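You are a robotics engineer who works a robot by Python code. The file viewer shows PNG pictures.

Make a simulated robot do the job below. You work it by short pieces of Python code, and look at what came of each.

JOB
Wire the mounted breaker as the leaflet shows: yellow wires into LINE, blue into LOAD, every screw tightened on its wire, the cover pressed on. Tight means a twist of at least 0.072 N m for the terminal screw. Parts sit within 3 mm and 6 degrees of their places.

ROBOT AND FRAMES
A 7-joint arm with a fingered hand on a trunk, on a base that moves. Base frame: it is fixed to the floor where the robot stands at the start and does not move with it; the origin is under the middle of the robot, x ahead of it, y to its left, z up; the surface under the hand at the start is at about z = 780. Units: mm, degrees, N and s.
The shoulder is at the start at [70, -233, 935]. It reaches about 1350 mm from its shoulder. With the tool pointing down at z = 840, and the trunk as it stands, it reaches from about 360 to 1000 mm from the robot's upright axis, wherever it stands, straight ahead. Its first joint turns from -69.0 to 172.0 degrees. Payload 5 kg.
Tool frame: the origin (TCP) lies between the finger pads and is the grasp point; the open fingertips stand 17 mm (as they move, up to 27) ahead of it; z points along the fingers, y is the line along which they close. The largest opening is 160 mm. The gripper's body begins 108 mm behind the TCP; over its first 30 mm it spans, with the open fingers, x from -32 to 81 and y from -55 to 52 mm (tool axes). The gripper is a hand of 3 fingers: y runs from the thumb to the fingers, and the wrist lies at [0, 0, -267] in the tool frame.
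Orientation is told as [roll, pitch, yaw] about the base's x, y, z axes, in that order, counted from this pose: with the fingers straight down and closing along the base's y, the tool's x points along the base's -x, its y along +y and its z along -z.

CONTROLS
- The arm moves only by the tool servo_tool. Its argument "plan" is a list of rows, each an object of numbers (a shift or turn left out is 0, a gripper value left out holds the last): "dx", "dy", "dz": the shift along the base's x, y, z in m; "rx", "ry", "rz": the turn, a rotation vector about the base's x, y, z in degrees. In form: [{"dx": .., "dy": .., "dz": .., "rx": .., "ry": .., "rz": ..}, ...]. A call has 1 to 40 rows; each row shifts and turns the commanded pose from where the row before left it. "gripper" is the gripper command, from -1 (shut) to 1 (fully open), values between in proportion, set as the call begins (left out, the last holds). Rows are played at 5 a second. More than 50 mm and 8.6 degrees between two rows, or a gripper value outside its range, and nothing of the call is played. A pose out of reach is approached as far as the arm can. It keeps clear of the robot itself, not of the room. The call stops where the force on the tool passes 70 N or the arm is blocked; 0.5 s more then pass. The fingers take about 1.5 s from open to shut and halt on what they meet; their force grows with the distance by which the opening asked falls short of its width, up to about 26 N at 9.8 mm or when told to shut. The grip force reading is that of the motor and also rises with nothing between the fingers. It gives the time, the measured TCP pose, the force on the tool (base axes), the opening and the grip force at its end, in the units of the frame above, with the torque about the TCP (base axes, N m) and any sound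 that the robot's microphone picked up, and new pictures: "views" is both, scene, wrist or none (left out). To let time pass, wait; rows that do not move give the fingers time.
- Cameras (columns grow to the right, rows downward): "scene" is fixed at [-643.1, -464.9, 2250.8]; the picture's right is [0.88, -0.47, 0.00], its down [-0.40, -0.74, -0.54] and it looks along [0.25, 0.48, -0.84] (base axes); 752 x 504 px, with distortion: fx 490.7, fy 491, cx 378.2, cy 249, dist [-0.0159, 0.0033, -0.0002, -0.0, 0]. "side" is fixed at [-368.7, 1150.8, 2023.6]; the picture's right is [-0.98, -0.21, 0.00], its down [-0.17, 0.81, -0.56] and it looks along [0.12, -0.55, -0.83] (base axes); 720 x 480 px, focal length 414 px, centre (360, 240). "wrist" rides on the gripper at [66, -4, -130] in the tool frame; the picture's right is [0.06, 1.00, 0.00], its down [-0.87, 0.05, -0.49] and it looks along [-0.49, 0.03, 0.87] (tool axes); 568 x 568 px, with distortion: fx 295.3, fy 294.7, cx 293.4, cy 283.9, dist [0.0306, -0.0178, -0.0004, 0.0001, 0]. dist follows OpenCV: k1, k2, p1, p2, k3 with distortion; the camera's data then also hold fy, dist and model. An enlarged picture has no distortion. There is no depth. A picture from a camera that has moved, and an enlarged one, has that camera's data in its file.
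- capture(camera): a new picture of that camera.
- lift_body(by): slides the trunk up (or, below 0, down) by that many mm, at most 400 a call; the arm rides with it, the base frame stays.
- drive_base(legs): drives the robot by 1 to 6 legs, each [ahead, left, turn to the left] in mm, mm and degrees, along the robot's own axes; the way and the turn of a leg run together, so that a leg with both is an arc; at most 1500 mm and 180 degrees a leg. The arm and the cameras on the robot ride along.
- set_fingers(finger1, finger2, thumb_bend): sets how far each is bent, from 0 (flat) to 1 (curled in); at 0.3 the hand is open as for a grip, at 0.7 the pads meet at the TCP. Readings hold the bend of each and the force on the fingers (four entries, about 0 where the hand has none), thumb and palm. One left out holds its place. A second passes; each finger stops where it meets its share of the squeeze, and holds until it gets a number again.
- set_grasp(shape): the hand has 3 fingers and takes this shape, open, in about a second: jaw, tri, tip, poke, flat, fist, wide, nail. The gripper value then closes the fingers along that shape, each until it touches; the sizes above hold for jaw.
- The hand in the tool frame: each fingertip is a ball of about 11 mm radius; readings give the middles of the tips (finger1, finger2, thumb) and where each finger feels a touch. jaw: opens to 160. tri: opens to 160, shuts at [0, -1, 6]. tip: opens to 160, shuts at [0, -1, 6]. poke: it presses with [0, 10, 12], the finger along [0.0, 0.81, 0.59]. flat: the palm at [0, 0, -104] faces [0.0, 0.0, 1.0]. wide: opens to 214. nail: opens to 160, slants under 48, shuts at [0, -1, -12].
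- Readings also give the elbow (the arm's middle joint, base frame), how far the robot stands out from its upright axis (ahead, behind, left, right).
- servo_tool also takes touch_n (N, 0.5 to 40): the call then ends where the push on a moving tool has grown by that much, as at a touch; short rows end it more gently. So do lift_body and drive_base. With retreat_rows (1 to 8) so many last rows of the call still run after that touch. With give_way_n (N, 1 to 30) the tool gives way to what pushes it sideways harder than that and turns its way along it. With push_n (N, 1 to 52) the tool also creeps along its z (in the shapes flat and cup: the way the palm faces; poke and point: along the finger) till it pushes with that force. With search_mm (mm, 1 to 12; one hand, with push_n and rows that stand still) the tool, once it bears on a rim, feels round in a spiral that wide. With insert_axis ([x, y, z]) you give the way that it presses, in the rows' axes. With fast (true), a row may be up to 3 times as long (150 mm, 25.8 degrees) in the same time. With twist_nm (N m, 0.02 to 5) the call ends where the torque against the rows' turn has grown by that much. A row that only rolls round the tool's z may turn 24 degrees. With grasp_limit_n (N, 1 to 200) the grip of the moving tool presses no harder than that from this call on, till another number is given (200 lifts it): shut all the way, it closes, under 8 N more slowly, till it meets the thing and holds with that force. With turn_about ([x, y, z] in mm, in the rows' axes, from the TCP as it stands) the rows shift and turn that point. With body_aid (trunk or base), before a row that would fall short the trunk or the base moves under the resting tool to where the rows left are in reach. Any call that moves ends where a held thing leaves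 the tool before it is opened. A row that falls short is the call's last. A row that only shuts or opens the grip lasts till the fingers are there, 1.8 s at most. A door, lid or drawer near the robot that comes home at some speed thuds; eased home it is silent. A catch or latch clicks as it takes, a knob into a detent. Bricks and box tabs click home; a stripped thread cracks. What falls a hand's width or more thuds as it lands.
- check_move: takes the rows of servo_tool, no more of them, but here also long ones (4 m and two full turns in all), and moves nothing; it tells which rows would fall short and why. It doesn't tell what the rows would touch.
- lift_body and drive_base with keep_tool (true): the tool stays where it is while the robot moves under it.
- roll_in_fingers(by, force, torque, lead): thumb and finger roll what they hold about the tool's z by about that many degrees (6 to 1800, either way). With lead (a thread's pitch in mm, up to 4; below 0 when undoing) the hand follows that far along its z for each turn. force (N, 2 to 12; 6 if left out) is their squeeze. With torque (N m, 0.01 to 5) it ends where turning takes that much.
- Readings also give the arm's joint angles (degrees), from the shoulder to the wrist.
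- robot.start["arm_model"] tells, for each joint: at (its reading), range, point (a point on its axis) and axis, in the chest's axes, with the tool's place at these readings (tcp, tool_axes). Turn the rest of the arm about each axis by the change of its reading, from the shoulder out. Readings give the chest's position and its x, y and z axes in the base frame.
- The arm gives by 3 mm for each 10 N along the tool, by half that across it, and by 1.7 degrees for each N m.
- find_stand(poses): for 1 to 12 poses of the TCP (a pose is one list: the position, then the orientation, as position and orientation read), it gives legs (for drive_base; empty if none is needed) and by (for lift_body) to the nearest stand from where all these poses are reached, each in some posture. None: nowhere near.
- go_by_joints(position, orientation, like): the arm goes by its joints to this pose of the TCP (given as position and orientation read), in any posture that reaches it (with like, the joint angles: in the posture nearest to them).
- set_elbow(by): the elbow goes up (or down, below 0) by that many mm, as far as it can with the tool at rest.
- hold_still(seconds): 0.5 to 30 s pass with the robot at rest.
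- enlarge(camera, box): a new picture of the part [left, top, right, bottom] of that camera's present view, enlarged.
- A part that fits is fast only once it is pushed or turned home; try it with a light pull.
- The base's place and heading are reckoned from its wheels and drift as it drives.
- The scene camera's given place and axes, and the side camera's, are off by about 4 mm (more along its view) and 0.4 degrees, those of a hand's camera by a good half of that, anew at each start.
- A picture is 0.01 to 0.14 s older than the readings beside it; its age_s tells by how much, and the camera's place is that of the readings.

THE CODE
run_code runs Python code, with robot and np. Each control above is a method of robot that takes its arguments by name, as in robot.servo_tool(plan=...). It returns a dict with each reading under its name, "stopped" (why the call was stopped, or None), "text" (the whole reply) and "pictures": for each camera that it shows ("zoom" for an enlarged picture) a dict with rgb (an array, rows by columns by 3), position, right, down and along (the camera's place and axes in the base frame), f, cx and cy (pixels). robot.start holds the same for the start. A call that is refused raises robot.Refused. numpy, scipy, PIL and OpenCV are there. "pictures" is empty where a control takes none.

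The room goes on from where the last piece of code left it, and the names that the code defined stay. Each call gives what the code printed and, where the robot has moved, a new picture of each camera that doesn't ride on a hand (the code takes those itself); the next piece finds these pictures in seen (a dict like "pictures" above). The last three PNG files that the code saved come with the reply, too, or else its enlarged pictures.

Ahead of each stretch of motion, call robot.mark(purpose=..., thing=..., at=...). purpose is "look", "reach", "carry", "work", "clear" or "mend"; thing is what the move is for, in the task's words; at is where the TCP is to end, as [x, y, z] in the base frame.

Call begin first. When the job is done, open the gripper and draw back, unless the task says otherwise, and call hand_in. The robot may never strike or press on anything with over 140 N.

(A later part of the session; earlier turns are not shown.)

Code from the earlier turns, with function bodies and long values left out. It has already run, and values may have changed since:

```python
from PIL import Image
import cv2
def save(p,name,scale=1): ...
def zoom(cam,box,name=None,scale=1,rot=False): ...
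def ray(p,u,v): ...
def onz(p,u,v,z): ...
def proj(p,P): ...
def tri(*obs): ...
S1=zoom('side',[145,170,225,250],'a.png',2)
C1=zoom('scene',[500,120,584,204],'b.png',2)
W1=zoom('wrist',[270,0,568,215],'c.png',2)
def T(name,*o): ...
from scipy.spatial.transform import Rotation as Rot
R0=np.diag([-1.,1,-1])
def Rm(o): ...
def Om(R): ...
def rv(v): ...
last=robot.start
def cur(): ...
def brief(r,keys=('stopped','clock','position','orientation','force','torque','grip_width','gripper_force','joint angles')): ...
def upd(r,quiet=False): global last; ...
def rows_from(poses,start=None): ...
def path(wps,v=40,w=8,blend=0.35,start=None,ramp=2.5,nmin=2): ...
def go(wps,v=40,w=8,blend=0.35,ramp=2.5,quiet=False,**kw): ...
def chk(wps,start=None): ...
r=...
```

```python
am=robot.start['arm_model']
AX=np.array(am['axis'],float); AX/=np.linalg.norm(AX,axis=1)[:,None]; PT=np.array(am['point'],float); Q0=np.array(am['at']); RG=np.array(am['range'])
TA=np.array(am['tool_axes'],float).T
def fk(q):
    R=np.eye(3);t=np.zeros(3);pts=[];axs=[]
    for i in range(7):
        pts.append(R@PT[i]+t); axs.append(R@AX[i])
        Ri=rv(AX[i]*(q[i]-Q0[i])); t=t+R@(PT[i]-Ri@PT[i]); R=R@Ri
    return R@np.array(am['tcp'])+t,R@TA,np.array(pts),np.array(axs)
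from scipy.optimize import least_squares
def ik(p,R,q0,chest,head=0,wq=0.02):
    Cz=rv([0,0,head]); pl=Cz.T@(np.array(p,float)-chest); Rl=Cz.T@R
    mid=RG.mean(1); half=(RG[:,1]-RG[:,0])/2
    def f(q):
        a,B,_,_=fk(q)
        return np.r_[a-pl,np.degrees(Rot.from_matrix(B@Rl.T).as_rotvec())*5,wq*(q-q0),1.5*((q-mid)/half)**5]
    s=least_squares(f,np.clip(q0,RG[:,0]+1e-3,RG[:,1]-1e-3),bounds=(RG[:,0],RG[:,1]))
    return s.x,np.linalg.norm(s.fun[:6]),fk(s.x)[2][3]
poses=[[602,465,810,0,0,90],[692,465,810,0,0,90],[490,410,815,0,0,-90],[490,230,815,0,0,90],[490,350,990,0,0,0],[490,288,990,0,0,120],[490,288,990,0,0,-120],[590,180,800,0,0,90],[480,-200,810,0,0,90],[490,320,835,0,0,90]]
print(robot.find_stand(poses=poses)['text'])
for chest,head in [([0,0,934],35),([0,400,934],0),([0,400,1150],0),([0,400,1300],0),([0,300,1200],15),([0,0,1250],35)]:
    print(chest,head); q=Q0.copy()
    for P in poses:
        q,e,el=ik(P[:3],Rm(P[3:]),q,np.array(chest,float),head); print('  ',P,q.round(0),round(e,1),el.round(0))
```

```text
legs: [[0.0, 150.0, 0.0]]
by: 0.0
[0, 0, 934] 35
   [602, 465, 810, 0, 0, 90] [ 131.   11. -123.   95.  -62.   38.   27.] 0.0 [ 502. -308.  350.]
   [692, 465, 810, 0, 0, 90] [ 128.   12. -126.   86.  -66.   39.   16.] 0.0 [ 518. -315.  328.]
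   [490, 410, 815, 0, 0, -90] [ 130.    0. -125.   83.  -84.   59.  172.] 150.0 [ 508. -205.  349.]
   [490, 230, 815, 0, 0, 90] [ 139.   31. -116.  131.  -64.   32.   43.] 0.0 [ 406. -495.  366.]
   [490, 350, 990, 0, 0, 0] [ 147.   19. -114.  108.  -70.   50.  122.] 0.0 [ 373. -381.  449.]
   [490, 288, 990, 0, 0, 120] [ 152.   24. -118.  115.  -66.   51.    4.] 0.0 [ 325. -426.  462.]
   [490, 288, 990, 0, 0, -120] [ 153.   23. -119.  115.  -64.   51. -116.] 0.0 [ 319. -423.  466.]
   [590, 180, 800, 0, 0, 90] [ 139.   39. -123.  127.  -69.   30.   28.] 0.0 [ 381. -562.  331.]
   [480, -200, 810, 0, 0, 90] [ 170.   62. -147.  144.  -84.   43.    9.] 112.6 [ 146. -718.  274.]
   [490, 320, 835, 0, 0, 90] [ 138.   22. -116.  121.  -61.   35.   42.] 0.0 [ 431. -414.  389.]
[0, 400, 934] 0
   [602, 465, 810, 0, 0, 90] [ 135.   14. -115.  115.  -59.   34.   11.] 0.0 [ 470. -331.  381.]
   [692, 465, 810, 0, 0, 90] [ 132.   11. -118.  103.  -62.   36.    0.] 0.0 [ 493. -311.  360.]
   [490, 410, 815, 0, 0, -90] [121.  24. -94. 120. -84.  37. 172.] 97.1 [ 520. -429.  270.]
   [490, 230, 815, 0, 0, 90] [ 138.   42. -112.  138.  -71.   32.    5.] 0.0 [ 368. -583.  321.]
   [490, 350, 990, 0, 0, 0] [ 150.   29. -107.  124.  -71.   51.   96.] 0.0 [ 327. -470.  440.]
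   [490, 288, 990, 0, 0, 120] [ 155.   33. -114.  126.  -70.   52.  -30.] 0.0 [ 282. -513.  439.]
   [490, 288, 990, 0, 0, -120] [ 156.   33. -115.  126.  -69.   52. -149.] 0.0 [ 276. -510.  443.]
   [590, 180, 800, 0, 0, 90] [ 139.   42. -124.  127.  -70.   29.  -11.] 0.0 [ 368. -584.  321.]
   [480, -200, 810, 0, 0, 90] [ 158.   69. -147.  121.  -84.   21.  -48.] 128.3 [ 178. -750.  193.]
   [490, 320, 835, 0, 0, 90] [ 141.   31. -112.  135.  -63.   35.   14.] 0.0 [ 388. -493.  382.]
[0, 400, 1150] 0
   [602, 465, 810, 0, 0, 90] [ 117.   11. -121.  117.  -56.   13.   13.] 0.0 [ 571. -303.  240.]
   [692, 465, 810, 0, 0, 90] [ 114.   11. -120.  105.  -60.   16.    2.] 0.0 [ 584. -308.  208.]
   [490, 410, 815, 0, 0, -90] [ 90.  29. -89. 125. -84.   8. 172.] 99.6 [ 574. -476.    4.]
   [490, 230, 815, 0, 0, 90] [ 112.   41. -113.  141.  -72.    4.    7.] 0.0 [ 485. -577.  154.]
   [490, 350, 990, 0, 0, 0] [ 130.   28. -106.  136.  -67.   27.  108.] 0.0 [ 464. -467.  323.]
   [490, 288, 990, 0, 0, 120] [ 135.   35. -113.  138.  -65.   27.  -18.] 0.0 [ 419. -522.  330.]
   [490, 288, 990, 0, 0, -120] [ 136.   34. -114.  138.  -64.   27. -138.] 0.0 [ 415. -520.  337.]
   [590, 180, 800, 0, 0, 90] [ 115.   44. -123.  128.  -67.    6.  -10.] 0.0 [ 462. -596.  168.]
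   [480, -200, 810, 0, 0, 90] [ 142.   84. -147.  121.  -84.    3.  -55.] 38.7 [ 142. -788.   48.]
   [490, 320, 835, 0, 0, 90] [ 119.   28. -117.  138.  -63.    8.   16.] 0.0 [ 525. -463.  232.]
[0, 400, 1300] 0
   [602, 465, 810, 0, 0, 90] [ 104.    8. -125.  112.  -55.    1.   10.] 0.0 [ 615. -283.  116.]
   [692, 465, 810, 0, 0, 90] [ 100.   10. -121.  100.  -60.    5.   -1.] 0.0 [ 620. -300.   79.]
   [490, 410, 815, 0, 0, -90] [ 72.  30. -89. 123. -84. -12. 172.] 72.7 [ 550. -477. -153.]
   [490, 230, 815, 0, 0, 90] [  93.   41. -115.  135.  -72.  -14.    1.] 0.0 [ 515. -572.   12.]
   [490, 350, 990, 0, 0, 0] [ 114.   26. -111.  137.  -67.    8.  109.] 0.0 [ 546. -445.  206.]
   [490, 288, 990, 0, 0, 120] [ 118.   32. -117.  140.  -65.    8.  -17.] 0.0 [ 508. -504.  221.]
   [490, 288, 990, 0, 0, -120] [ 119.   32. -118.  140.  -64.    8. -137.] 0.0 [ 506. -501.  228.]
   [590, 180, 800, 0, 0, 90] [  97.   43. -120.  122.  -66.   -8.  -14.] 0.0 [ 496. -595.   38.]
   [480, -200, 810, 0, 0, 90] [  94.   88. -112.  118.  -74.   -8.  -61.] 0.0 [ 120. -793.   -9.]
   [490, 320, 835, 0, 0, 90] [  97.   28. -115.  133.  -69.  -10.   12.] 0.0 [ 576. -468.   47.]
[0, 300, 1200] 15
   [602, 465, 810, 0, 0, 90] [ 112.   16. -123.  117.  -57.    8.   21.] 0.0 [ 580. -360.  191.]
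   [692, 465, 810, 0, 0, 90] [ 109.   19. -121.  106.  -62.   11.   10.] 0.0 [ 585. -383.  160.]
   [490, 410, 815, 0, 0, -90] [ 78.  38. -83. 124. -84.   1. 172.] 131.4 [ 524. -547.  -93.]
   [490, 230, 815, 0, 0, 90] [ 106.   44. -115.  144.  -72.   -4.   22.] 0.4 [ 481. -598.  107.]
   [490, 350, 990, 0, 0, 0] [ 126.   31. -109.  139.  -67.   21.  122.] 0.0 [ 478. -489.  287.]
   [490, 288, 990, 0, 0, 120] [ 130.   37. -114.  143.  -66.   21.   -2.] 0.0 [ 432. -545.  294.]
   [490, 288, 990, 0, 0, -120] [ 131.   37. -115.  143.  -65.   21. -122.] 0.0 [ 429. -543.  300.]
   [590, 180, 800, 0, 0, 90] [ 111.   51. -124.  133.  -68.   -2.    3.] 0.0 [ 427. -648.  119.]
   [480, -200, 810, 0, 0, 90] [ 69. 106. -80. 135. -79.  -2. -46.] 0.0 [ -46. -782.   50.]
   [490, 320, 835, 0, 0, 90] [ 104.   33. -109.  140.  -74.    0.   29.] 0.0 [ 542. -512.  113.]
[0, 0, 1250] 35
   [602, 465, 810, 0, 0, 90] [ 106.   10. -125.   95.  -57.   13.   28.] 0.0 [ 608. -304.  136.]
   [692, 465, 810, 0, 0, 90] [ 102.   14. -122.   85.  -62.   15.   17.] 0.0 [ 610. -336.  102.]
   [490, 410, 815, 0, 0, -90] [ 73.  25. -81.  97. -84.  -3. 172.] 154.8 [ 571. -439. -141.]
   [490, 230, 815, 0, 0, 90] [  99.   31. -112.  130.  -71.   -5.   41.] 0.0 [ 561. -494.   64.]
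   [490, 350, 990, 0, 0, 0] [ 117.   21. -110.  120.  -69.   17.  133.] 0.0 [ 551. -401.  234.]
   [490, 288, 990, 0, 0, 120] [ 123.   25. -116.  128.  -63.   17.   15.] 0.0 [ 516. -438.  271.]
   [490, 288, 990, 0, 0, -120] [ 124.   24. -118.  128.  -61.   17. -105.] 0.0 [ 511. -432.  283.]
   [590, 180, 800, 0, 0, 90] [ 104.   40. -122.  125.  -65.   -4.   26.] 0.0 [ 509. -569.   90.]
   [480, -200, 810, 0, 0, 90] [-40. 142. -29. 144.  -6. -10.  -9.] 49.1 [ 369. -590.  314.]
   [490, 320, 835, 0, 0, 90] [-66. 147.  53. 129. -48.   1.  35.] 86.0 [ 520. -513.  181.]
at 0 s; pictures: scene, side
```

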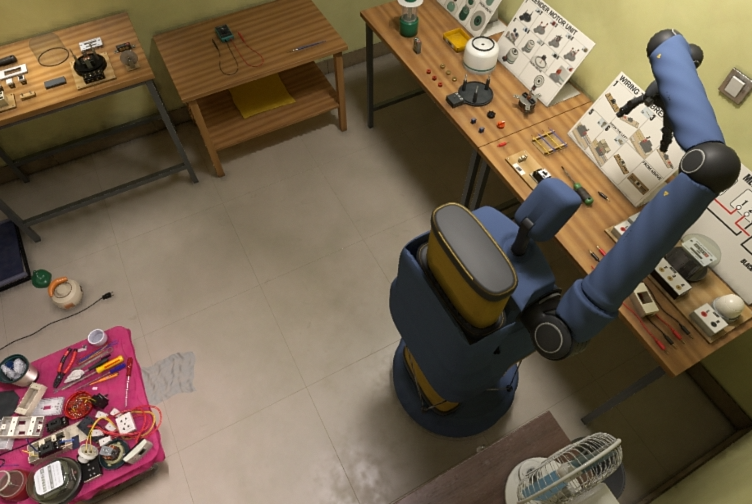

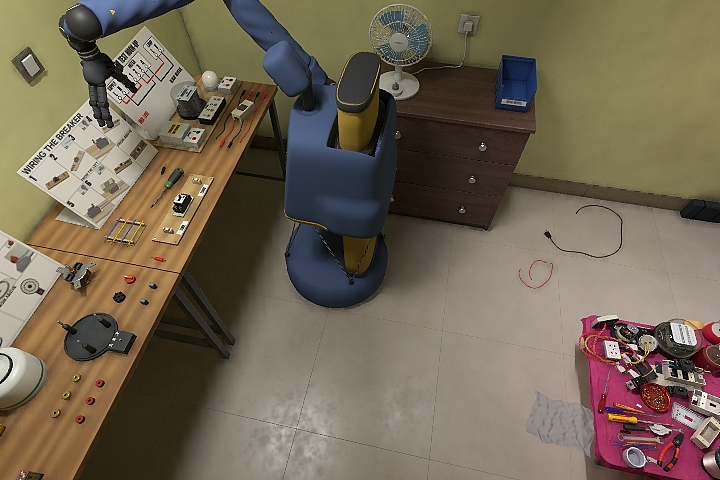

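```python
def Rax(z,x):
    z=np.array(z,float);z/=np.linalg.norm(z);x=np.array(x,float);x=x-z*(x@z);x/=np.linalg.norm(x);return np.array([x,np.cross(z,x),z]).T
def Rsd(al,hd=9.3):
    h=np.array([np.sin(np.radians(hd)),np.cos(np.radians(hd)),0]);a=np.radians(al)
    return Rax(h*np.cos(a)-np.array([0,0,1])*np.sin(a),h*np.sin(a)+np.array([0,0,1])*np.cos(a))
print(Om(Rsd(30)),Om(Rsd(89)))
seq=[([602,465,810],Rm([0,0,90])),([692,465,810],Rm([0,0,90])),([550,440,880],Rm([0,0,180])),([490,410,815],Rm([0,0,270])),([550,440,880],Rm([0,0,180])),([490,230,815],Rm([0,0,90])),([490,350,990],Rm([0,0,90])),([490,288,990],Rm([0,0,90])),([590,180,900],Rm([0,0,0])),([585,175,805],Rsd(60)),([585,175,805],Rsd(30))]
for chest,head in [([0,150,934],20),([0,250,1050],25),([0,300,1100],30),([-50,300,1100],30),([-80,400,1100],20),([0,150,1100],35),([0,150,1050],0),([0,250,1050],0)]:
    print(chest,head); q=Q0.copy()
    for p,R in seq:
        q,e,el=ik(p,R,q,np.array(chest,float),head); print('  ',p,Om(R).round(0),q.round(0),round(e,1),el.round(0))
```

```text
] [ 22.  45.  14. 141. -84.   8. 172.] 43.1 [ 251. -636. -346.]
[0, 250, 1050] 25
   [602, 465, 810] [ 0.  0. 90.] [ 126.   24. -121.  119.  -61.   21.   26.] 0.0 [ 503. -434.  293.]
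   [692, 465, 810] [ 0.  0. 90.] [ 123.   26. -123.  109.  -64.   22.   15.] 0.0 [ 512. -450.  268.]
   [550, 440, 880] [  0.   0. 180.] [ 132.   27. -117.  126.  -63.   27.  -58.] 0.0 [ 460. -454.  337.]
   [490, 410, 815] [  0.   0. -90.] [ 128.   27. -116.  135.  -61.   18. -140.] 0.0 [ 485. -454.  306.]
   [550, 440, 880] [  0.   0. 180.] [ 130.   27. -115.  126.  -65.   26.  -59.] 0.0 [ 467. -460.  324.]
   [490, 230, 815] [ 0.  0. 90.] [ 150.   34. -147.  144.  -46.   21.   27.] 27.7 [ 333. -532.  396.]
   [490, 350, 990] [ 0.  0. 90.] [ 149.   34. -118.  135.  -61.   40.   34.] 0.0 [ 326. -518.  410.]
   [490, 288, 990] [ 0.  0. 90.] [ 149.   42. -115.  139.  -68.   41.   30.] 0.0 [ 305. -583.  371.]
   [590, 180, 900] [0. 0. 0.] [ 146.   55. -129.  137.  -76.   28.  100.] 0.0 [ 276. -676.  276.]
   [585, 175, 805] [  0.  30. -99.] [ 157.   94. -147.  141.  -66.   11.  172.] 42.6 [  87. -794.  -31.]
   [585, 175, 805] [  0.  60. -99.] [ 132.  112. -130.  142.  -45.   12.  162.] 0.0 [ -55. -763. -141.]
[0, 300, 1100] 30
   [602, 465, 810] [ 0.  0. 90.] [ 123.   35. -124.  127.  -63.   14.   26.] 0.0 [ 478. -530.  244.]
   [692, 465, 810] [ 0.  0. 90.] [ 120.   38. -124.  116.  -67.   15.   15.] 0.0 [ 476. -550.  220.]
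   [550, 440, 880] [  0.   0. 180.] [ 129.   37. -119.  134.  -66.   20.  -58.] 0.0 [ 438. -547.  284.]
   [490, 410, 815] [  0.   0. -90.] [ 124.   37. -119.  142.  -65.   10. -139.] 0.0 [ 467. -542.  247.]
   [550, 440, 880] [  0.   0. 180.] [ 129.   38. -118.  134.  -67.   20.  -58.] 0.0 [ 440. -549.  278.]
   [490, 230, 815] [ 0.  0. 90.] [ 143.   53. -147.  144.  -61.   17.   18.] 56.3 [ 304. -667.  268.]
   [490, 350, 990] [ 0.  0. 90.] [ 148.   45. -120.  143.  -67.   35.   35.] 0.0 [ 303. -605.  350.]
   [490, 288, 990] [ 0.  0. 90.] [ 168.   40. -147.  144.  -52.   38.   27.] 17.4 [ 185. -577.  430.]
   [590, 180, 900] [0. 0. 0.] [ 154.   68. -140.  142.  -81.   22.   96.] 0.0 [ 194. -743.  201.]
   [585, 175, 805] [  0.  30. -99.] [ -3. 133. -36. 144.  -4.   6. 172.] 2.5 [ 115. -656.  368.]
   [585, 175, 805] [  0.  60. -99.] [  7. 121. -64. 139.  23.  18. 154.] 0.0 [  52. -730.  263.]
[-50, 300, 1100] 30
   [602, 465, 810] [ 0.  0. 90.] [ 123.   36. -126.  121.  -64.   15.   20.] 0.0 [ 474. -540.  238.]
   [692, 465, 810] [ 0.  0. 90.] [ 120.   38. -125.  110.  -67.   17.    8.] 0.0 [ 479. -551.  214.]
   [550, 440, 880] [  0.   0. 180.] [ 129.   39. -122.  128.  -67.   20.  -65.] 0.0 [ 433. -558.  277.]
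   [490, 410, 815] [  0.   0. -90.] [ 124.   40. -122.  137.  -65.   11. -147.] 0.0 [ 453. -565.  239.]
   [550, 440, 880] [  0.   0. 180.] [ 128.   39. -120.  128.  -68.   20.  -65.] 0.0 [ 436. -561.  270.]
   [490, 230, 815] [ 0.  0. 90.] [ 144.   56. -147.  144.  -63.   13.   16.] 21.3 [ 285. -685.  254.]
   [490, 350, 990] [ 0.  0. 90.] [ 148.   46. -123.  138.  -69.   34.   27.] 0.0 [ 305. -614.  340.]
   [490, 288, 990] [ 0.  0. 90.] [ 151.   53. -125.  142.  -75.   34.   22.] 0.0 [ 258. -665.  306.]
   [590, 180, 900] [0. 0. 0.] [ 150.   68. -139.  135.  -83.   20.   90.] 0.0 [ 206. -743.  192.]
   [585, 175, 805] [  0.  30. -99.] [ 126.  101. -118.  138.  -70.    7.  170.] 0.0 [  17. -790.  -57.]
   [585, 175, 805] [  0.  60. -99.] [ 121.  120. -123.  134.  -46.   18.  151.] 0.0 [-137. -736. -145.]
[-80, 400, 1100] 20
   [602, 465, 810] [ 0.  0. 90.] [ 122.   34. -126.  119.  -63.   16.   10.] 0.0 [ 484. -525.  241.]
   [692, 465, 810] [ 0.  0. 90.] [ 119.   34. -125.  107.  -67.   18.   -1.] 0.0 [ 498. -523.  216.]
   [550, 440, 880] [  0.   0. 180.] [ 129.   38. -123.  126.  -67.   20.  -76.] 0.0 [ 438. -552.  278.]
   [490, 410, 815] [  0.   0. -90.] [ 124.   40. -123.  135.  -65.   12. -160.] 0.0 [ 448. -572.  238.]
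   [550, 440, 880] [  0.   0. 180.] [ 128.   38. -121.  126.  -68.   20.  -76.] 0.0 [ 441. -556.  269.]
   [490, 230, 815] [ 0.  0. 90.] [ 133.   64. -130.  141.  -76.   10.    2.] 0.0 [ 282. -724.  169.]
   [490, 350, 990] [ 0.  0. 90.] [ 145.   47. -122.  135.  -73.   33.   12.] 0.0 [ 314. -623.  322.]
   [490, 288, 990] [ 0.  0. 90.] [ 150.   53. -128.  137.  -76.   33.    6.] 0.0 [ 263. -665.  302.]
   [590, 180, 900] [0. 0. 0.] [ 146.   64. -138.  127.  -81.   20.   75.] 0.0 [ 240. -726.  208.]
   [585, 175, 805] [  0.  30. -99.] [ 125.   93. -121.  128.  -67.   13.  158.] 0.0 [  80. -795.  -13.]
   [585, 175, 805] [  0.  60. -99.] [ 114.  106. -122.  124.  -39.   29.  147.] 0.0 [ -38. -781.  -68.]
[0, 150, 1100] 35
   [602, 465, 810] [ 0.  0. 90.] [ 121.   26. -124.  115.  -61.   17.   31.] 0.0 [ 522. -449.  250.]
   [692, 465, 810] [ 0.  0. 90.] [ 118.   29. -124.  106.  -65.   19.   19.] 0.0 [ 523. -475.  224.]
   [550, 440, 880] [  0.   0. 180.] [ 127.   27. -119.  122.  -63.   22.  -53.] 0.0 [ 487. -461.  296.]
   [490, 410, 815] [  0.   0. -90.] [ 122.   26. -119.  131.  -61.   13. -135.] 0.0 [ 513. -453.  264.]
   [550, 440, 880] [  0.   0. 180.] [ 125.   28. -117.  122.  -66.   21.  -54.] 0.0 [ 493. -468.  283.]
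   [490, 230, 815] [ 0.  0. 90.] [ 142.   32. -147.  144.  -44.   12.   38.] 19.4 [ 387. -516.  367.]
   [490, 350, 990] [ 0.  0. 90.] [ 144.   33. -121.  134.  -60.   34.   43.] 0.0 [ 366. -508.  390.]
   [490, 288, 990] [ 0.  0. 90.] [ 144.   41. -117.  139.  -67.   34.   41.] 0.0 [ 342. -573.  354.]
   [590, 180, 900] [0. 0. 0.] [ 141.   56. -129.  139.  -74.   22.  111.] 0.0 [ 295. -684.  247.]
   [585, 175, 805] [  0.  30. -99.] [-27. 147. -32. 144.  27.  -2. 172.] 55.6 [ 305. -555.  396.]
   [585, 175, 805] [  0.  60. -99.] [  3. 112. -49. 144.  15.   0. 159.] 7.0 [  81. -763.  189.]
[0, 150, 1050] 0
   [602, 465, 810] [ 0.  0. 90.] [ 123.  -12. -113.   94.  -57.   30.   18.] 0.0 [527. -85. 289.]
   [692, 465, 810] [ 0.  0. 90.] [ 119.  -12. -115.   82.  -62.   33.    6.] 0.0 [545. -78. 254.]
   [550, 440, 880] [  0.   0. 180.] [ 131.   -8. -110.  102.  -55.   34.  -66.] 0.0 [ 490. -118.  354.]
   [490, 410, 815] [  0.   0. -90.] [ 131.   -9. -113.  113.  -47.   27. -146.] 0.0 [ 488. -114.  355.]
   [550, 440, 880] [  0.   0. 180.] [ 127.   -7. -106.  102.  -62.   32.  -68.] 0.0 [ 513. -127.  327.]
   [490, 230, 815] [ 0.  0. 90.] [ 123.   12. -108.  129.  -61.   19.   27.] 0.0 [ 536. -313.  300.]
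   [490, 350, 990] [ 0.  0. 90.] [ 137.    4. -101.  113.  -62.   40.   25.] 0.0 [ 454. -231.  409.]
   [490, 288, 990] [ 0.  0. 90.] [ 138.   10. -102.  119.  -61.   39.   25.] 0.0 [ 443. -291.  415.]
   [590, 180, 900] [0. 0. 0.] [ 130.   18. -112.  119.  -64.   29.  100.] 0.0 [ 490. -375.  343.]
   [585, 175, 805] [  0.  30. -99.] [ 66.  38. -52. 125. -84.   1. 172.] 56.4 [ 497. -555. -163.]
   [585, 175, 805] [  0.  60. -99.] [ 45.  47. -41. 133. -59.  -2. 167.] 0.0 [ 373. -626. -259.]
[0, 250, 1050] 0
   [602, 465, 810] [ 0.  0. 90.] [ 125.   -2. -115.  105.  -56.   27.   18.] 0.0 [ 535. -175.  307.]
   [692, 465, 810] [ 0.  0. 90.] [ 121.   -3. -117.   94.  -60.   29.    7.] 0.0 [ 554. -171.  276.]
   [550, 440, 880] [  0.   0. 180.] [ 132.    1. -111.  112.  -55.   31.  -67.] 0.0 [ 493. -210.  367.]
   [490, 410, 815] [  0.   0. -90.] [ 131.    1. -114.  123.  -49.   23. -149.] 0.0 [ 499. -207.  361.]
   [550, 440, 880] [  0.   0. 180.] [ 128.    2. -108.  112.  -60.   30.  -69.] 0.0 [ 514. -220.  342.]
   [490, 230, 815] [ 0.  0. 90.] [ 126.   22. -112.  136.  -62.   18.   21.] 0.0 [ 506. -414.  301.]
   [490, 350, 990] [ 0.  0. 90.] [ 138.   14. -102.  122.  -62.   39.   23.] 0.0 [ 441. -329.  410.]
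   [490, 288, 990] [ 0.  0. 90.] [ 140.   20. -105.  127.  -62.   39.   20.] 0.0 [ 422. -388.  409.]
   [590, 180, 900] [0. 0. 0.] [ 132.   28. -116.  124.  -66.   28.   94.] 0.0 [ 454. -466.  335.]
   [585, 175, 805] [  0.  30. -99.] [ 66.  49. -51. 129. -84.   6. 172.] 29.5 [ 437. -634. -134.]
   [585, 175, 805] [  0.  60. -99.] [ 41.  60. -37. 133. -54.   9. 162.] 0.0 [ 291. -705. -206.]
at 0 s; pictures: none, as the robot has not moved
```

```python
robot.mark(purpose='reach',thing='yellow wire',at=[573,540,1111])
r=upd(robot.drive_base(legs=[[-30,260,10]])); print(r['text'])
VIEW={}
def cap(name,fn=None,scale=2):
    p=robot.capture(camera='wrist')['pictures']['wrist']; p['tcp']=cur(); VIEW[name]=p
    if fn: save(p,fn,scale)
    return p
p=cap('v1','a.png')
r=chk([([602,465,900],[0,0,90]),([602,465,810],[0,0,90]),([602,465,880],[0,0,90]),([545,450,880],[0,0,180]),([498,430,860],[0,0,270]),([498,410,820],[0,0,270])])
```

```text
stopped=None | clock=2.2 | position=[577.9, 543.4, 1112.2] | orientation=[0.1, 0.1, 10.4] | force=[-0.1, 0.2, -1.0] | torque=[-0.03, 0.01, 0.04] | grip_width=159.9 | gripper_force=0.0 | joint angles=[149.4, -4.2, -117.4, 74.2, -83.7, 64.8, 66.5]
clock: 2.2
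position: [577.9, 543.4, 1112.2]
orientation: [0.1, 0.1, 10.4]
force: [-0.1, 0.2, -1.0]
torque: [-0.03, 0.01, 0.04]
grip_width: 159.9
gripper_force: 0.0
shape: jaw
bend: [0.3, 0.3, 0.3]
finger forces: [0.0, 0.0, 0.0, 0.0, 0.0, 0.0]
fingertips: [[15.1, 89.9, 5.3], [-14.5, 89.8, 5.6], [0.5, -91.8, 4.8]]
joint angles: [149.4, -4.2, -117.4, 74.2, -83.7, 64.8, 66.5]
elbow: [336.4, 164.7, 1407.0]
trunk travel left (down, up): [-325.0, 615.0]
robot x, y, heading: [-57.6, 256.1, 10.4]
stands out: [735.0, 280.0, 280.0, 308.0]
chest position: [-50.0, 255.5, 935.3]
chest axes: [[0.9835, 0.181, -0.0037], [-0.181, 0.9835, 0.0005], [0.0038, 0.0002, 1.0]]
every row is in reach
fingertips at the last pose, as now bent (base frame): [[587.0, 427.0, 814.0], [587.0, 397.0, 814.0], [405.0, 411.0, 815.0]]
at 2 s; pictures: scene, side, a.png
```

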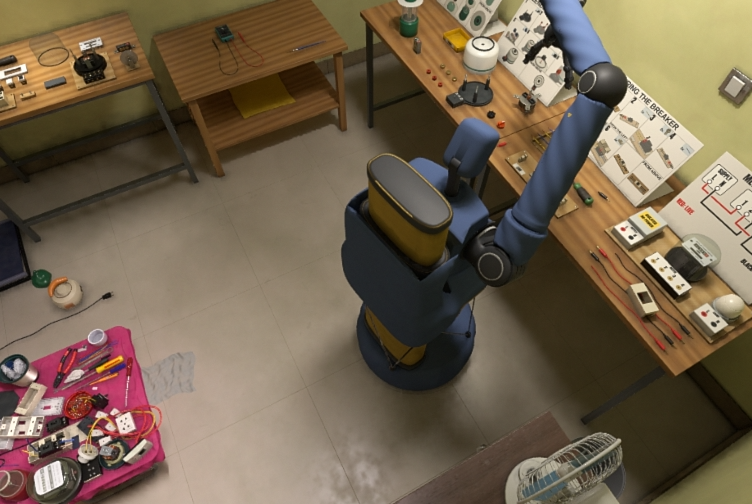

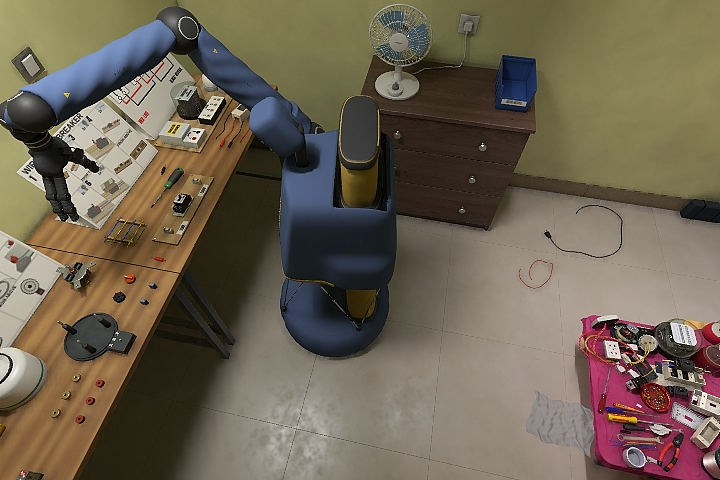

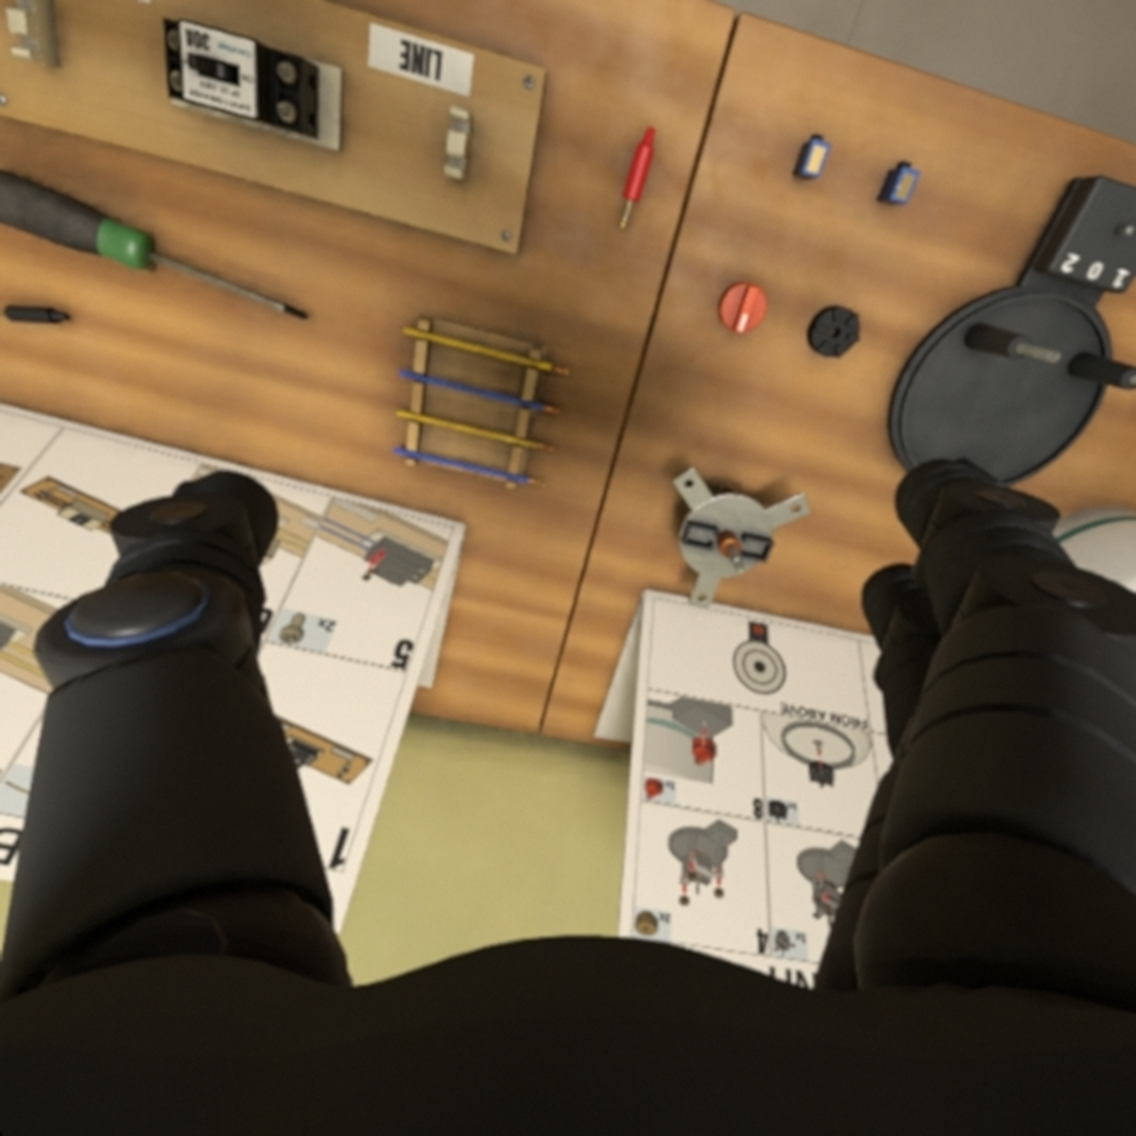

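```python
FE={'F1':[529,478,793],'F2':[447,479,793],'F3':[531,163,793],'F4':[449,163,793],
 'SLf':[498,351,827],'SLn':[480,351,827],'SDf':[499,288,827],'SDn':[481,288,827],
 'LAf':[506,341,843],'LBf':[506,303,843],'LAn':[473,341,843],'LBn':[473,303,843],
 'CL':[489,444,818],'CD':[489,196,818],
 'y1t':[602,538,802],'y1e':[602,418,802],'b1t':[632,538,802],'b1e':[632,418,802],'y2t':[662,538,802],'y2e':[662,418,802],'b2t':[692,538,802],'b2e':[692,418,802],
 'sdt':[612,349,790],'sdn':[596,251,798]}
FE={k:np.array(v,float) for k,v in FE.items()}
TILES={}
def tiles(name,keys=None,half=47):
    p=cap(name); out={}; got=[]
    for k in (keys or FE):
        P=FE[k]
        if (P-p['position'])@p['along']<20: continue
        u,v=proj(p,P)
        if not(2<u<566 and 2<v<566): continue
        t=None
        for z in got:
            a,b=proj(z,P)
            if 110<a<458 and 110<b<458: t=z;break
        if t is None:
            u=np.clip(u,half,568-half);v=np.clip(v,half,568-half)
            t=zoom('wrist',[u-half,v-half,u+half,v+half]); t['tcp']=cur(); got.append(t)
        out[k]=t
    TILES[name]=out; return out
from PIL import ImageDraw
def mosaic(items,fn,half=60,sc=2.5,cols=5,gam=0.8):
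    """items: (view,key); crop centred on predicted place; ticks each 10 source px"""
    n=len(items);W=int(2*half*sc);im=Image.new('RGB',(W*min(cols,n),W*((n+cols-1)//cols)));info={}
    for i,(vn,k) in enumerate(items):
        t=TILES[vn][k];u,v=proj(t,FE[k]);info[(vn,k)]=(u,v,sc,W*(i%cols)+W/2,W*(i//cols)+W/2)
        M=np.array([[sc,0,W/2-sc*u],[0,sc,W/2-sc*v]])
        c=cv2.warpAffine(np.asarray(t['rgb']).astype(np.uint8),M,(W,W),flags=cv2.INTER_CUBIC)
        c=(255*(c/255.)**gam).astype(np.uint8);c=Image.fromarray(c);d=ImageDraw.Draw(c)
        for s in(-1,1):
            d.line([W/2+s*4,W/2,W/2+s*12,W/2],fill=(255,0,255));d.line([W/2,W/2+s*4,W/2,W/2+s*12],fill=(255,0,255))
        d.text((4,4),f'{vn} {k}',fill=(0,255,0));d.rectangle([0,0,W-1,W-1],outline=(255,255,255))
        im.paste(c,(W*(i%cols),W*(i//cols)))
    im.save(fn);MOS.update(info)
MOS={}
t=tiles('v1'); print(list(t))
r=upd(robot.set_grasp(shape='nail')); print(r['fingertips'],r['bend'])
robot.mark(purpose='reach',thing='yellow wire',at=[602,465,810])
r=go([([585,440,960],[0,0,55])],gripper=-0.8); print(r['fingertips'],r['bend'])
t=tiles('v2'); print(list(t)); save(VIEW['v2'],'a.png',2)
z=zoom('side',[60,150,200,270],'b.png',1.6)
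```

```text
['F1', 'F2', 'SLf', 'SLn', 'SDf', 'SDn', 'LAf', 'LBf', 'LAn', 'LBn', 'CL', 'y1t', 'y1e', 'b1t', 'b1e', 'y2t', 'y2e', 'b2t', 'b2e', 'sdt', 'sdn']
stopped=None | clock=3.1 | position=[579.0, 543.0, 1111.9] | orientation=[0.1, 0.1, 10.4] | force=[-0.1, 0.3, -0.2] | torque=[0.03, -0.01, 0.03] | grip_width=159.9 | gripper_force=0.0 | joint angles=[149.4, -4.1, -117.4, 74.3, -83.7, 64.7, 66.5]
[[15.1, 89.9, 5.3], [-14.5, 89.8, 5.6], [0.5, -91.8, 4.8]] [0.3, 0.3, 0.3]
stopped=None | clock=5.8 | position=[582.7, 442.5, 960.4] | orientation=[0.2, 0.2, 54.6] | force=[-0.2, 0.5, -0.1] | torque=[0.02, 0.01, 0.01] | grip_width=18.6 | gripper_force=0.0 | joint angles=[146.7, 9.6, -120.5, 101.0, -60.1, 51.2, 45.4]
[[14.6, 18.8, -12.0], [-15.3, 18.9, -12.6], [-0.5, -22.0, -13.3]] [0.71, 0.71, 0.56]
['F1', 'F2', 'SLf', 'LAf', 'CL', 'y1t', 'y1e', 'b1t', 'b1e', 'y2t', 'y2e', 'b2t', 'b2e', 'sdt']
at 6 s; pictures: scene, side, a.png, b.png
```

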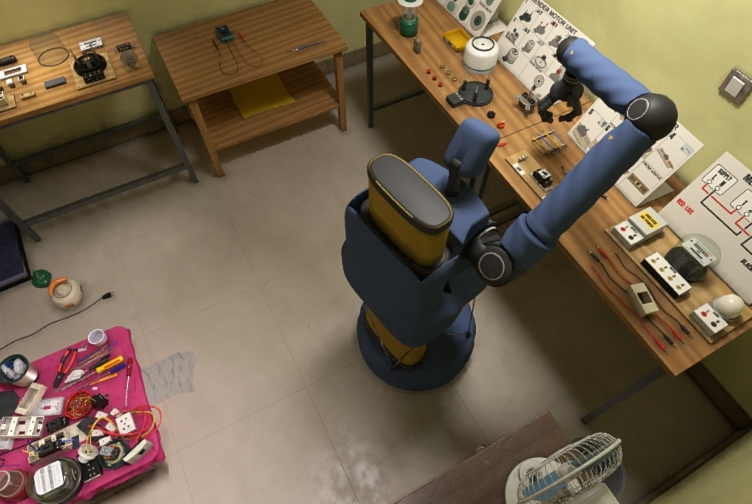

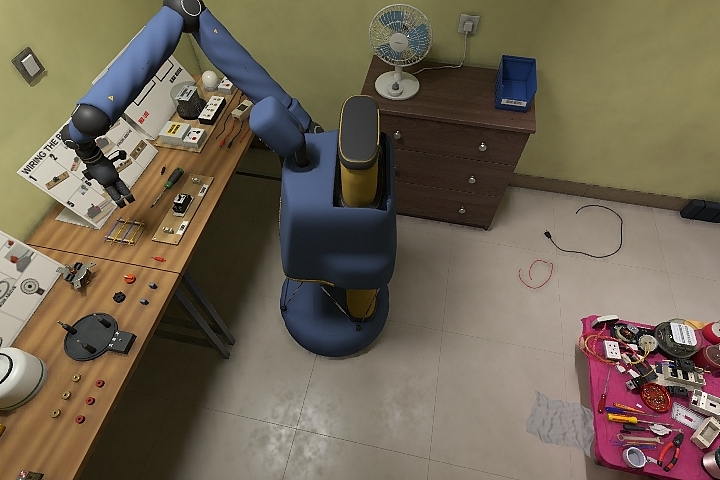

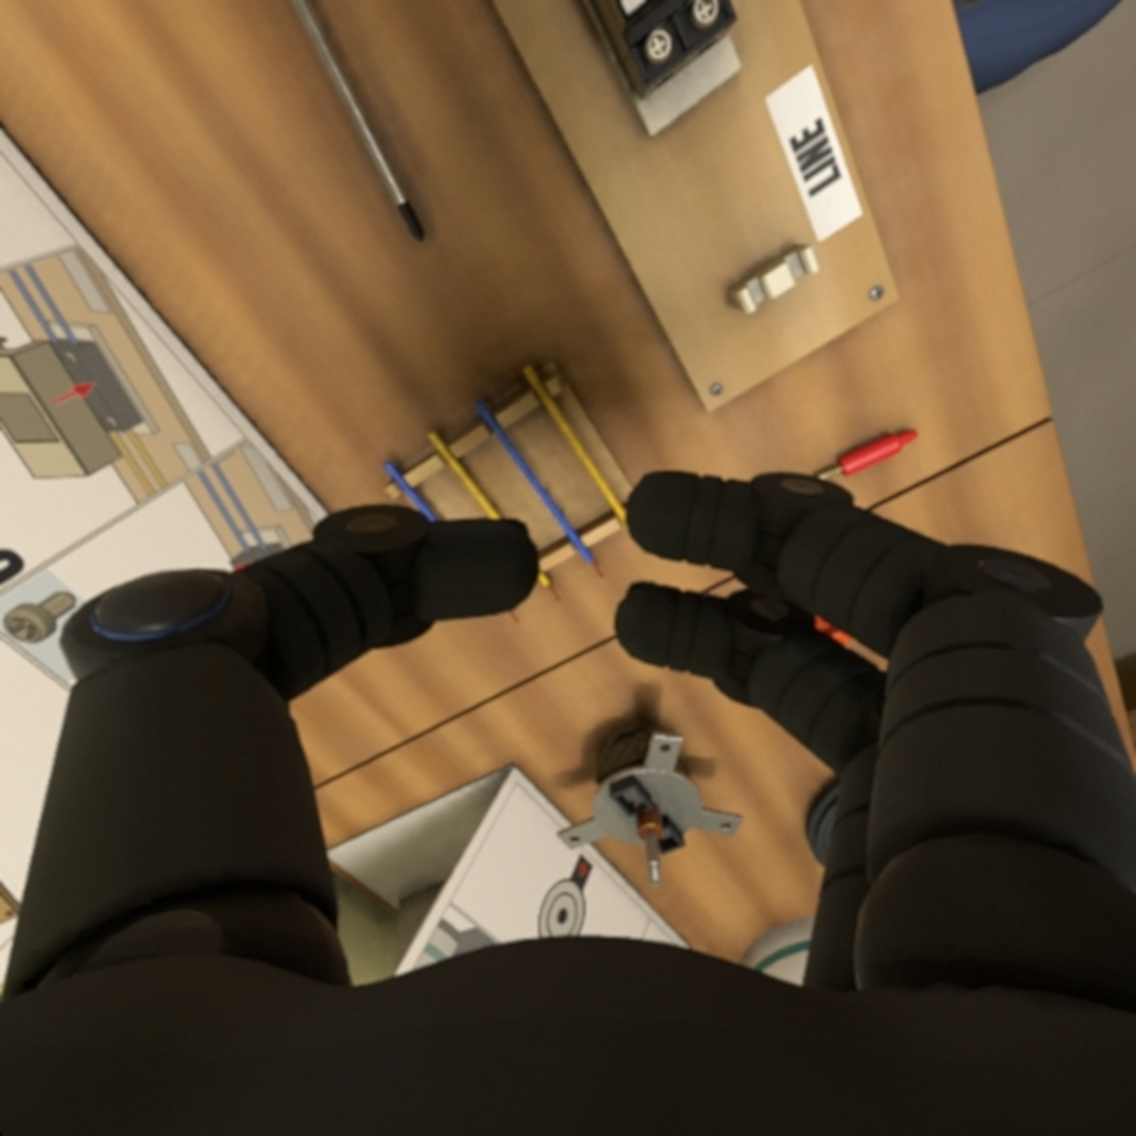

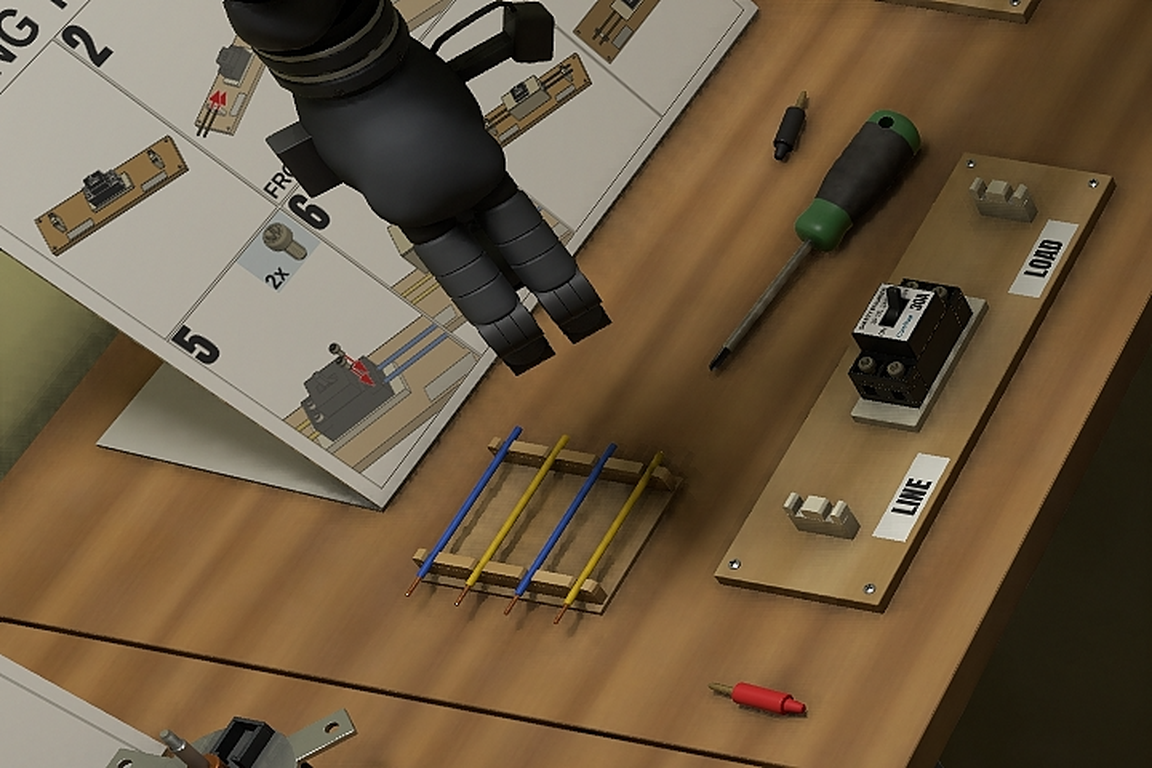

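```python
z=zoom('wrist',[200,200,400,400],None)
def gam(p,fn,g=0.55,scale=2):
    a=(255*(np.asarray(p['rgb'])/255.)**g).astype(np.uint8); im=Image.fromarray(a); im.resize((int(im.width*scale),int(im.height*scale)),Image.LANCZOS).save(fn)
gam(z,'a.png')
z=zoom('scene',[520,70,604,140],None); gam(z,'b.png',0.55,1.8)
z=zoom('side',[85,160,150,215],None); gam(z,'c.png',0.55,1.8)
```

```text
at 6 s; pictures: a.png, b.png, c.png
```

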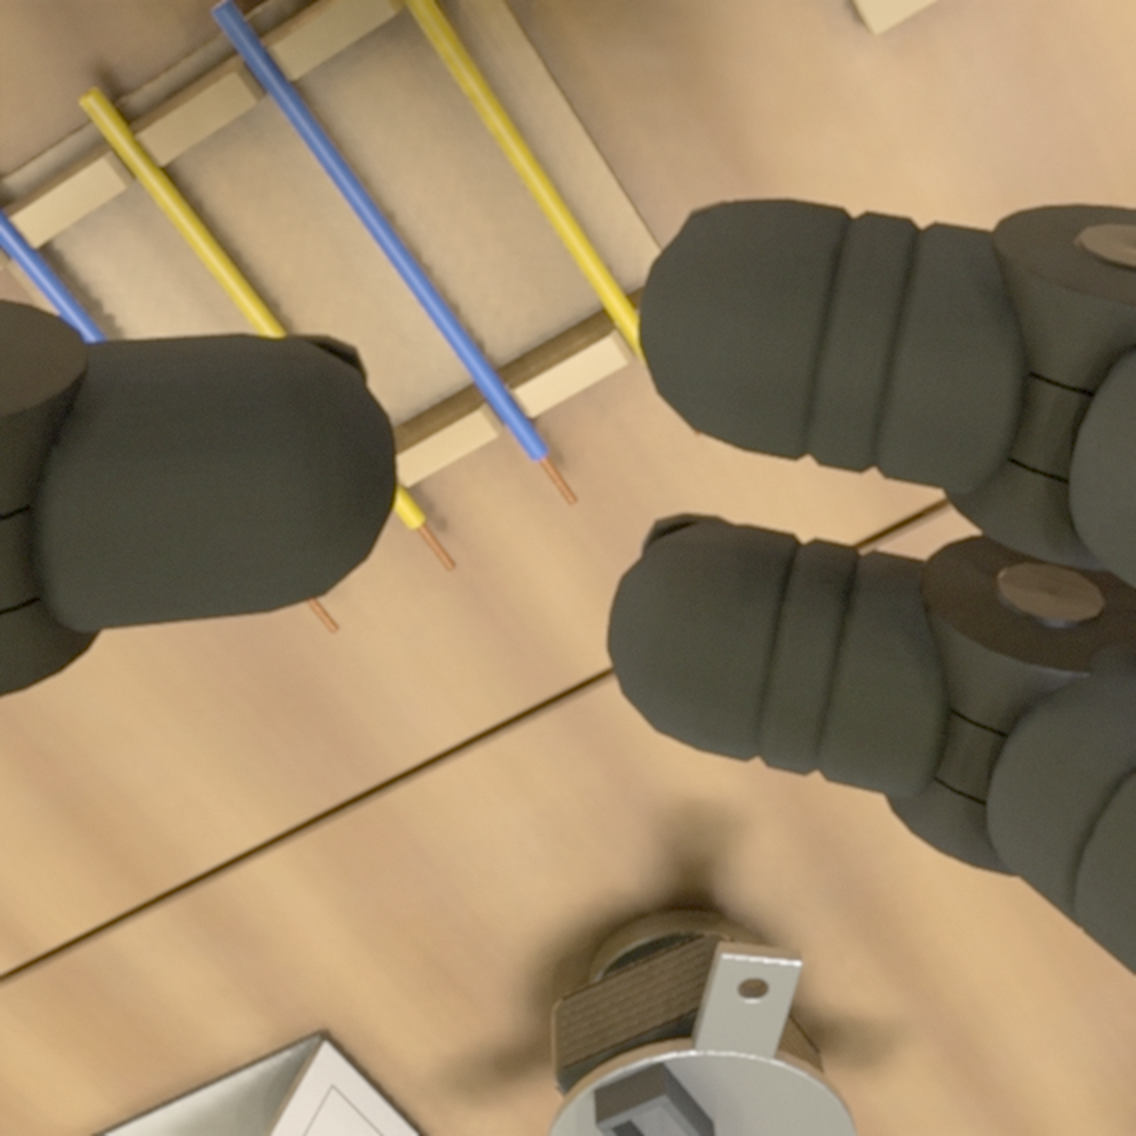

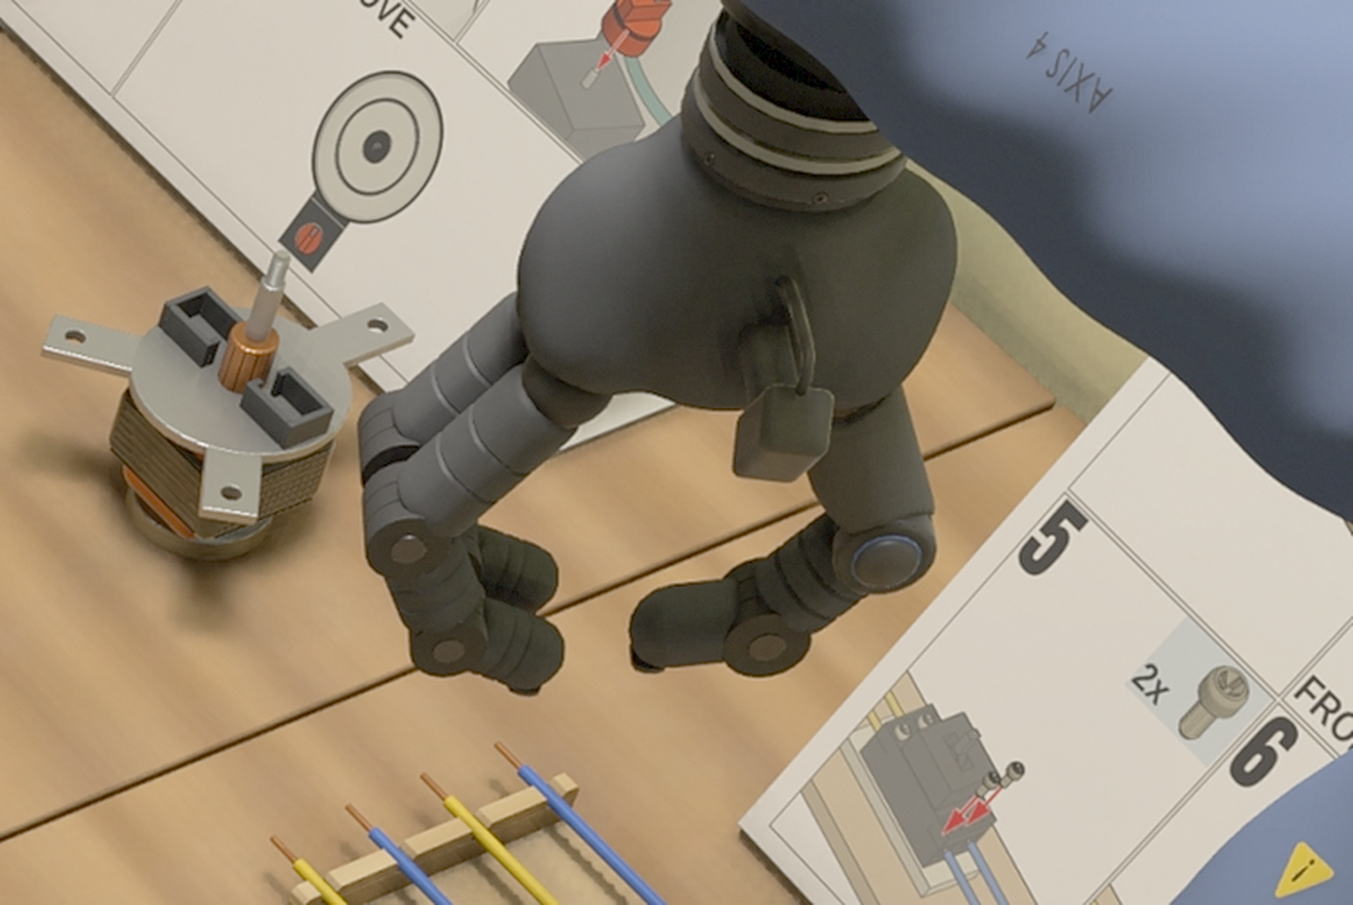

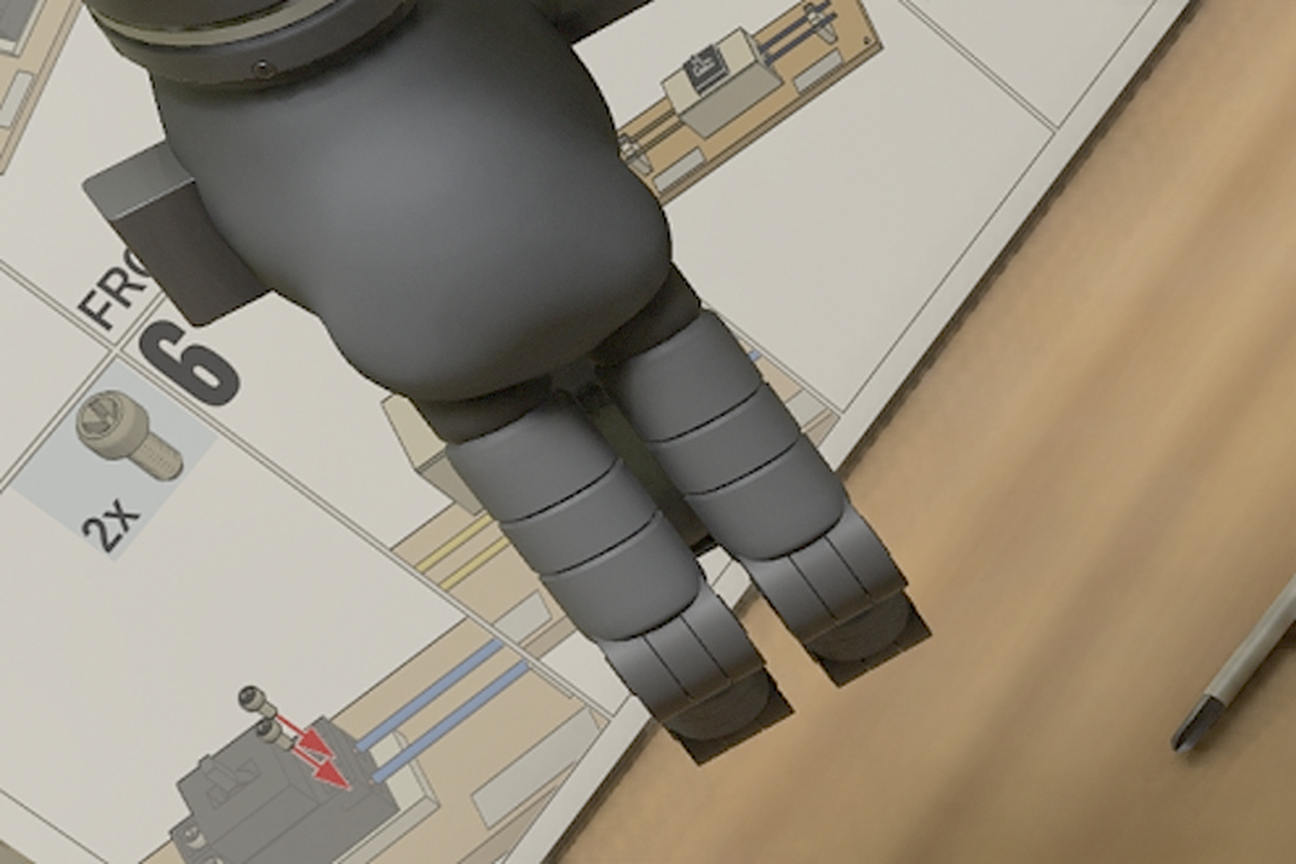

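```python
print(last['position'])
tiles('v2b',['SLn'])
FE['SLn']=np.array([483,356,827.]);FE['SLf']=np.array([501,356,827.])
p=VIEW['v2b']; z=zoom('wrist',[290,0,384,94]); z['tcp']=cur(); TILES['v2']['SLn']=z; TILES['v2']['SLf']=z
r=upd(robot.set_grasp(shape='jaw'))
r=go([([602,470,868],[0,0,90])],gripper=-0.88); print(r['fingertips'],r['bend'])
t=tiles('v3'); print(list(t)); save(VIEW['v3'],'a.png',2)
mosaic([(v,k) for v in('v1','v2','v3') for k in ('F1','F2','y1e','b1e','y2e') if k in TILES[v]],'b.png',half=60,sc=2.5)
```

```text
[582.7, 442.5, 960.4]
stopped=None | clock=6.7 | position=[583.1, 442.0, 960.3] | orientation=[0.2, 0.2, 54.6] | force=[-0.2, 0.2, 0.2] | torque=[-0.01, 0.0, -0.02] | grip_width=150.5 | gripper_force=0.2 | joint angles=[146.7, 9.7, -120.5, 101.0, -60.2, 51.1, 45.4]
stopped=None | clock=8.7 | position=[601.0, 469.8, 868.0] | orientation=[0.1, 0.0, 90.4] | force=[0.5, -0.3, -0.3] | torque=[-0.01, -0.02, 0.01] | grip_width=52.6 | gripper_force=0.0 | joint angles=[142.7, 5.9, -125.5, 102.5, -50.3, 45.0, 16.0]
[[15.4, 29.4, 5.7], [-15.1, 30.0, 6.0], [0.0, -44.2, 5.3]] [0.6, 0.6, 0.54]
['F1', 'F2', 'SLf', 'CL', 'y1t', 'y1e', 'b1t', 'b1e', 'y2t', 'y2e', 'b2t', 'b2e']
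at 10 s; pictures: scene, side, a.png, b.png
```

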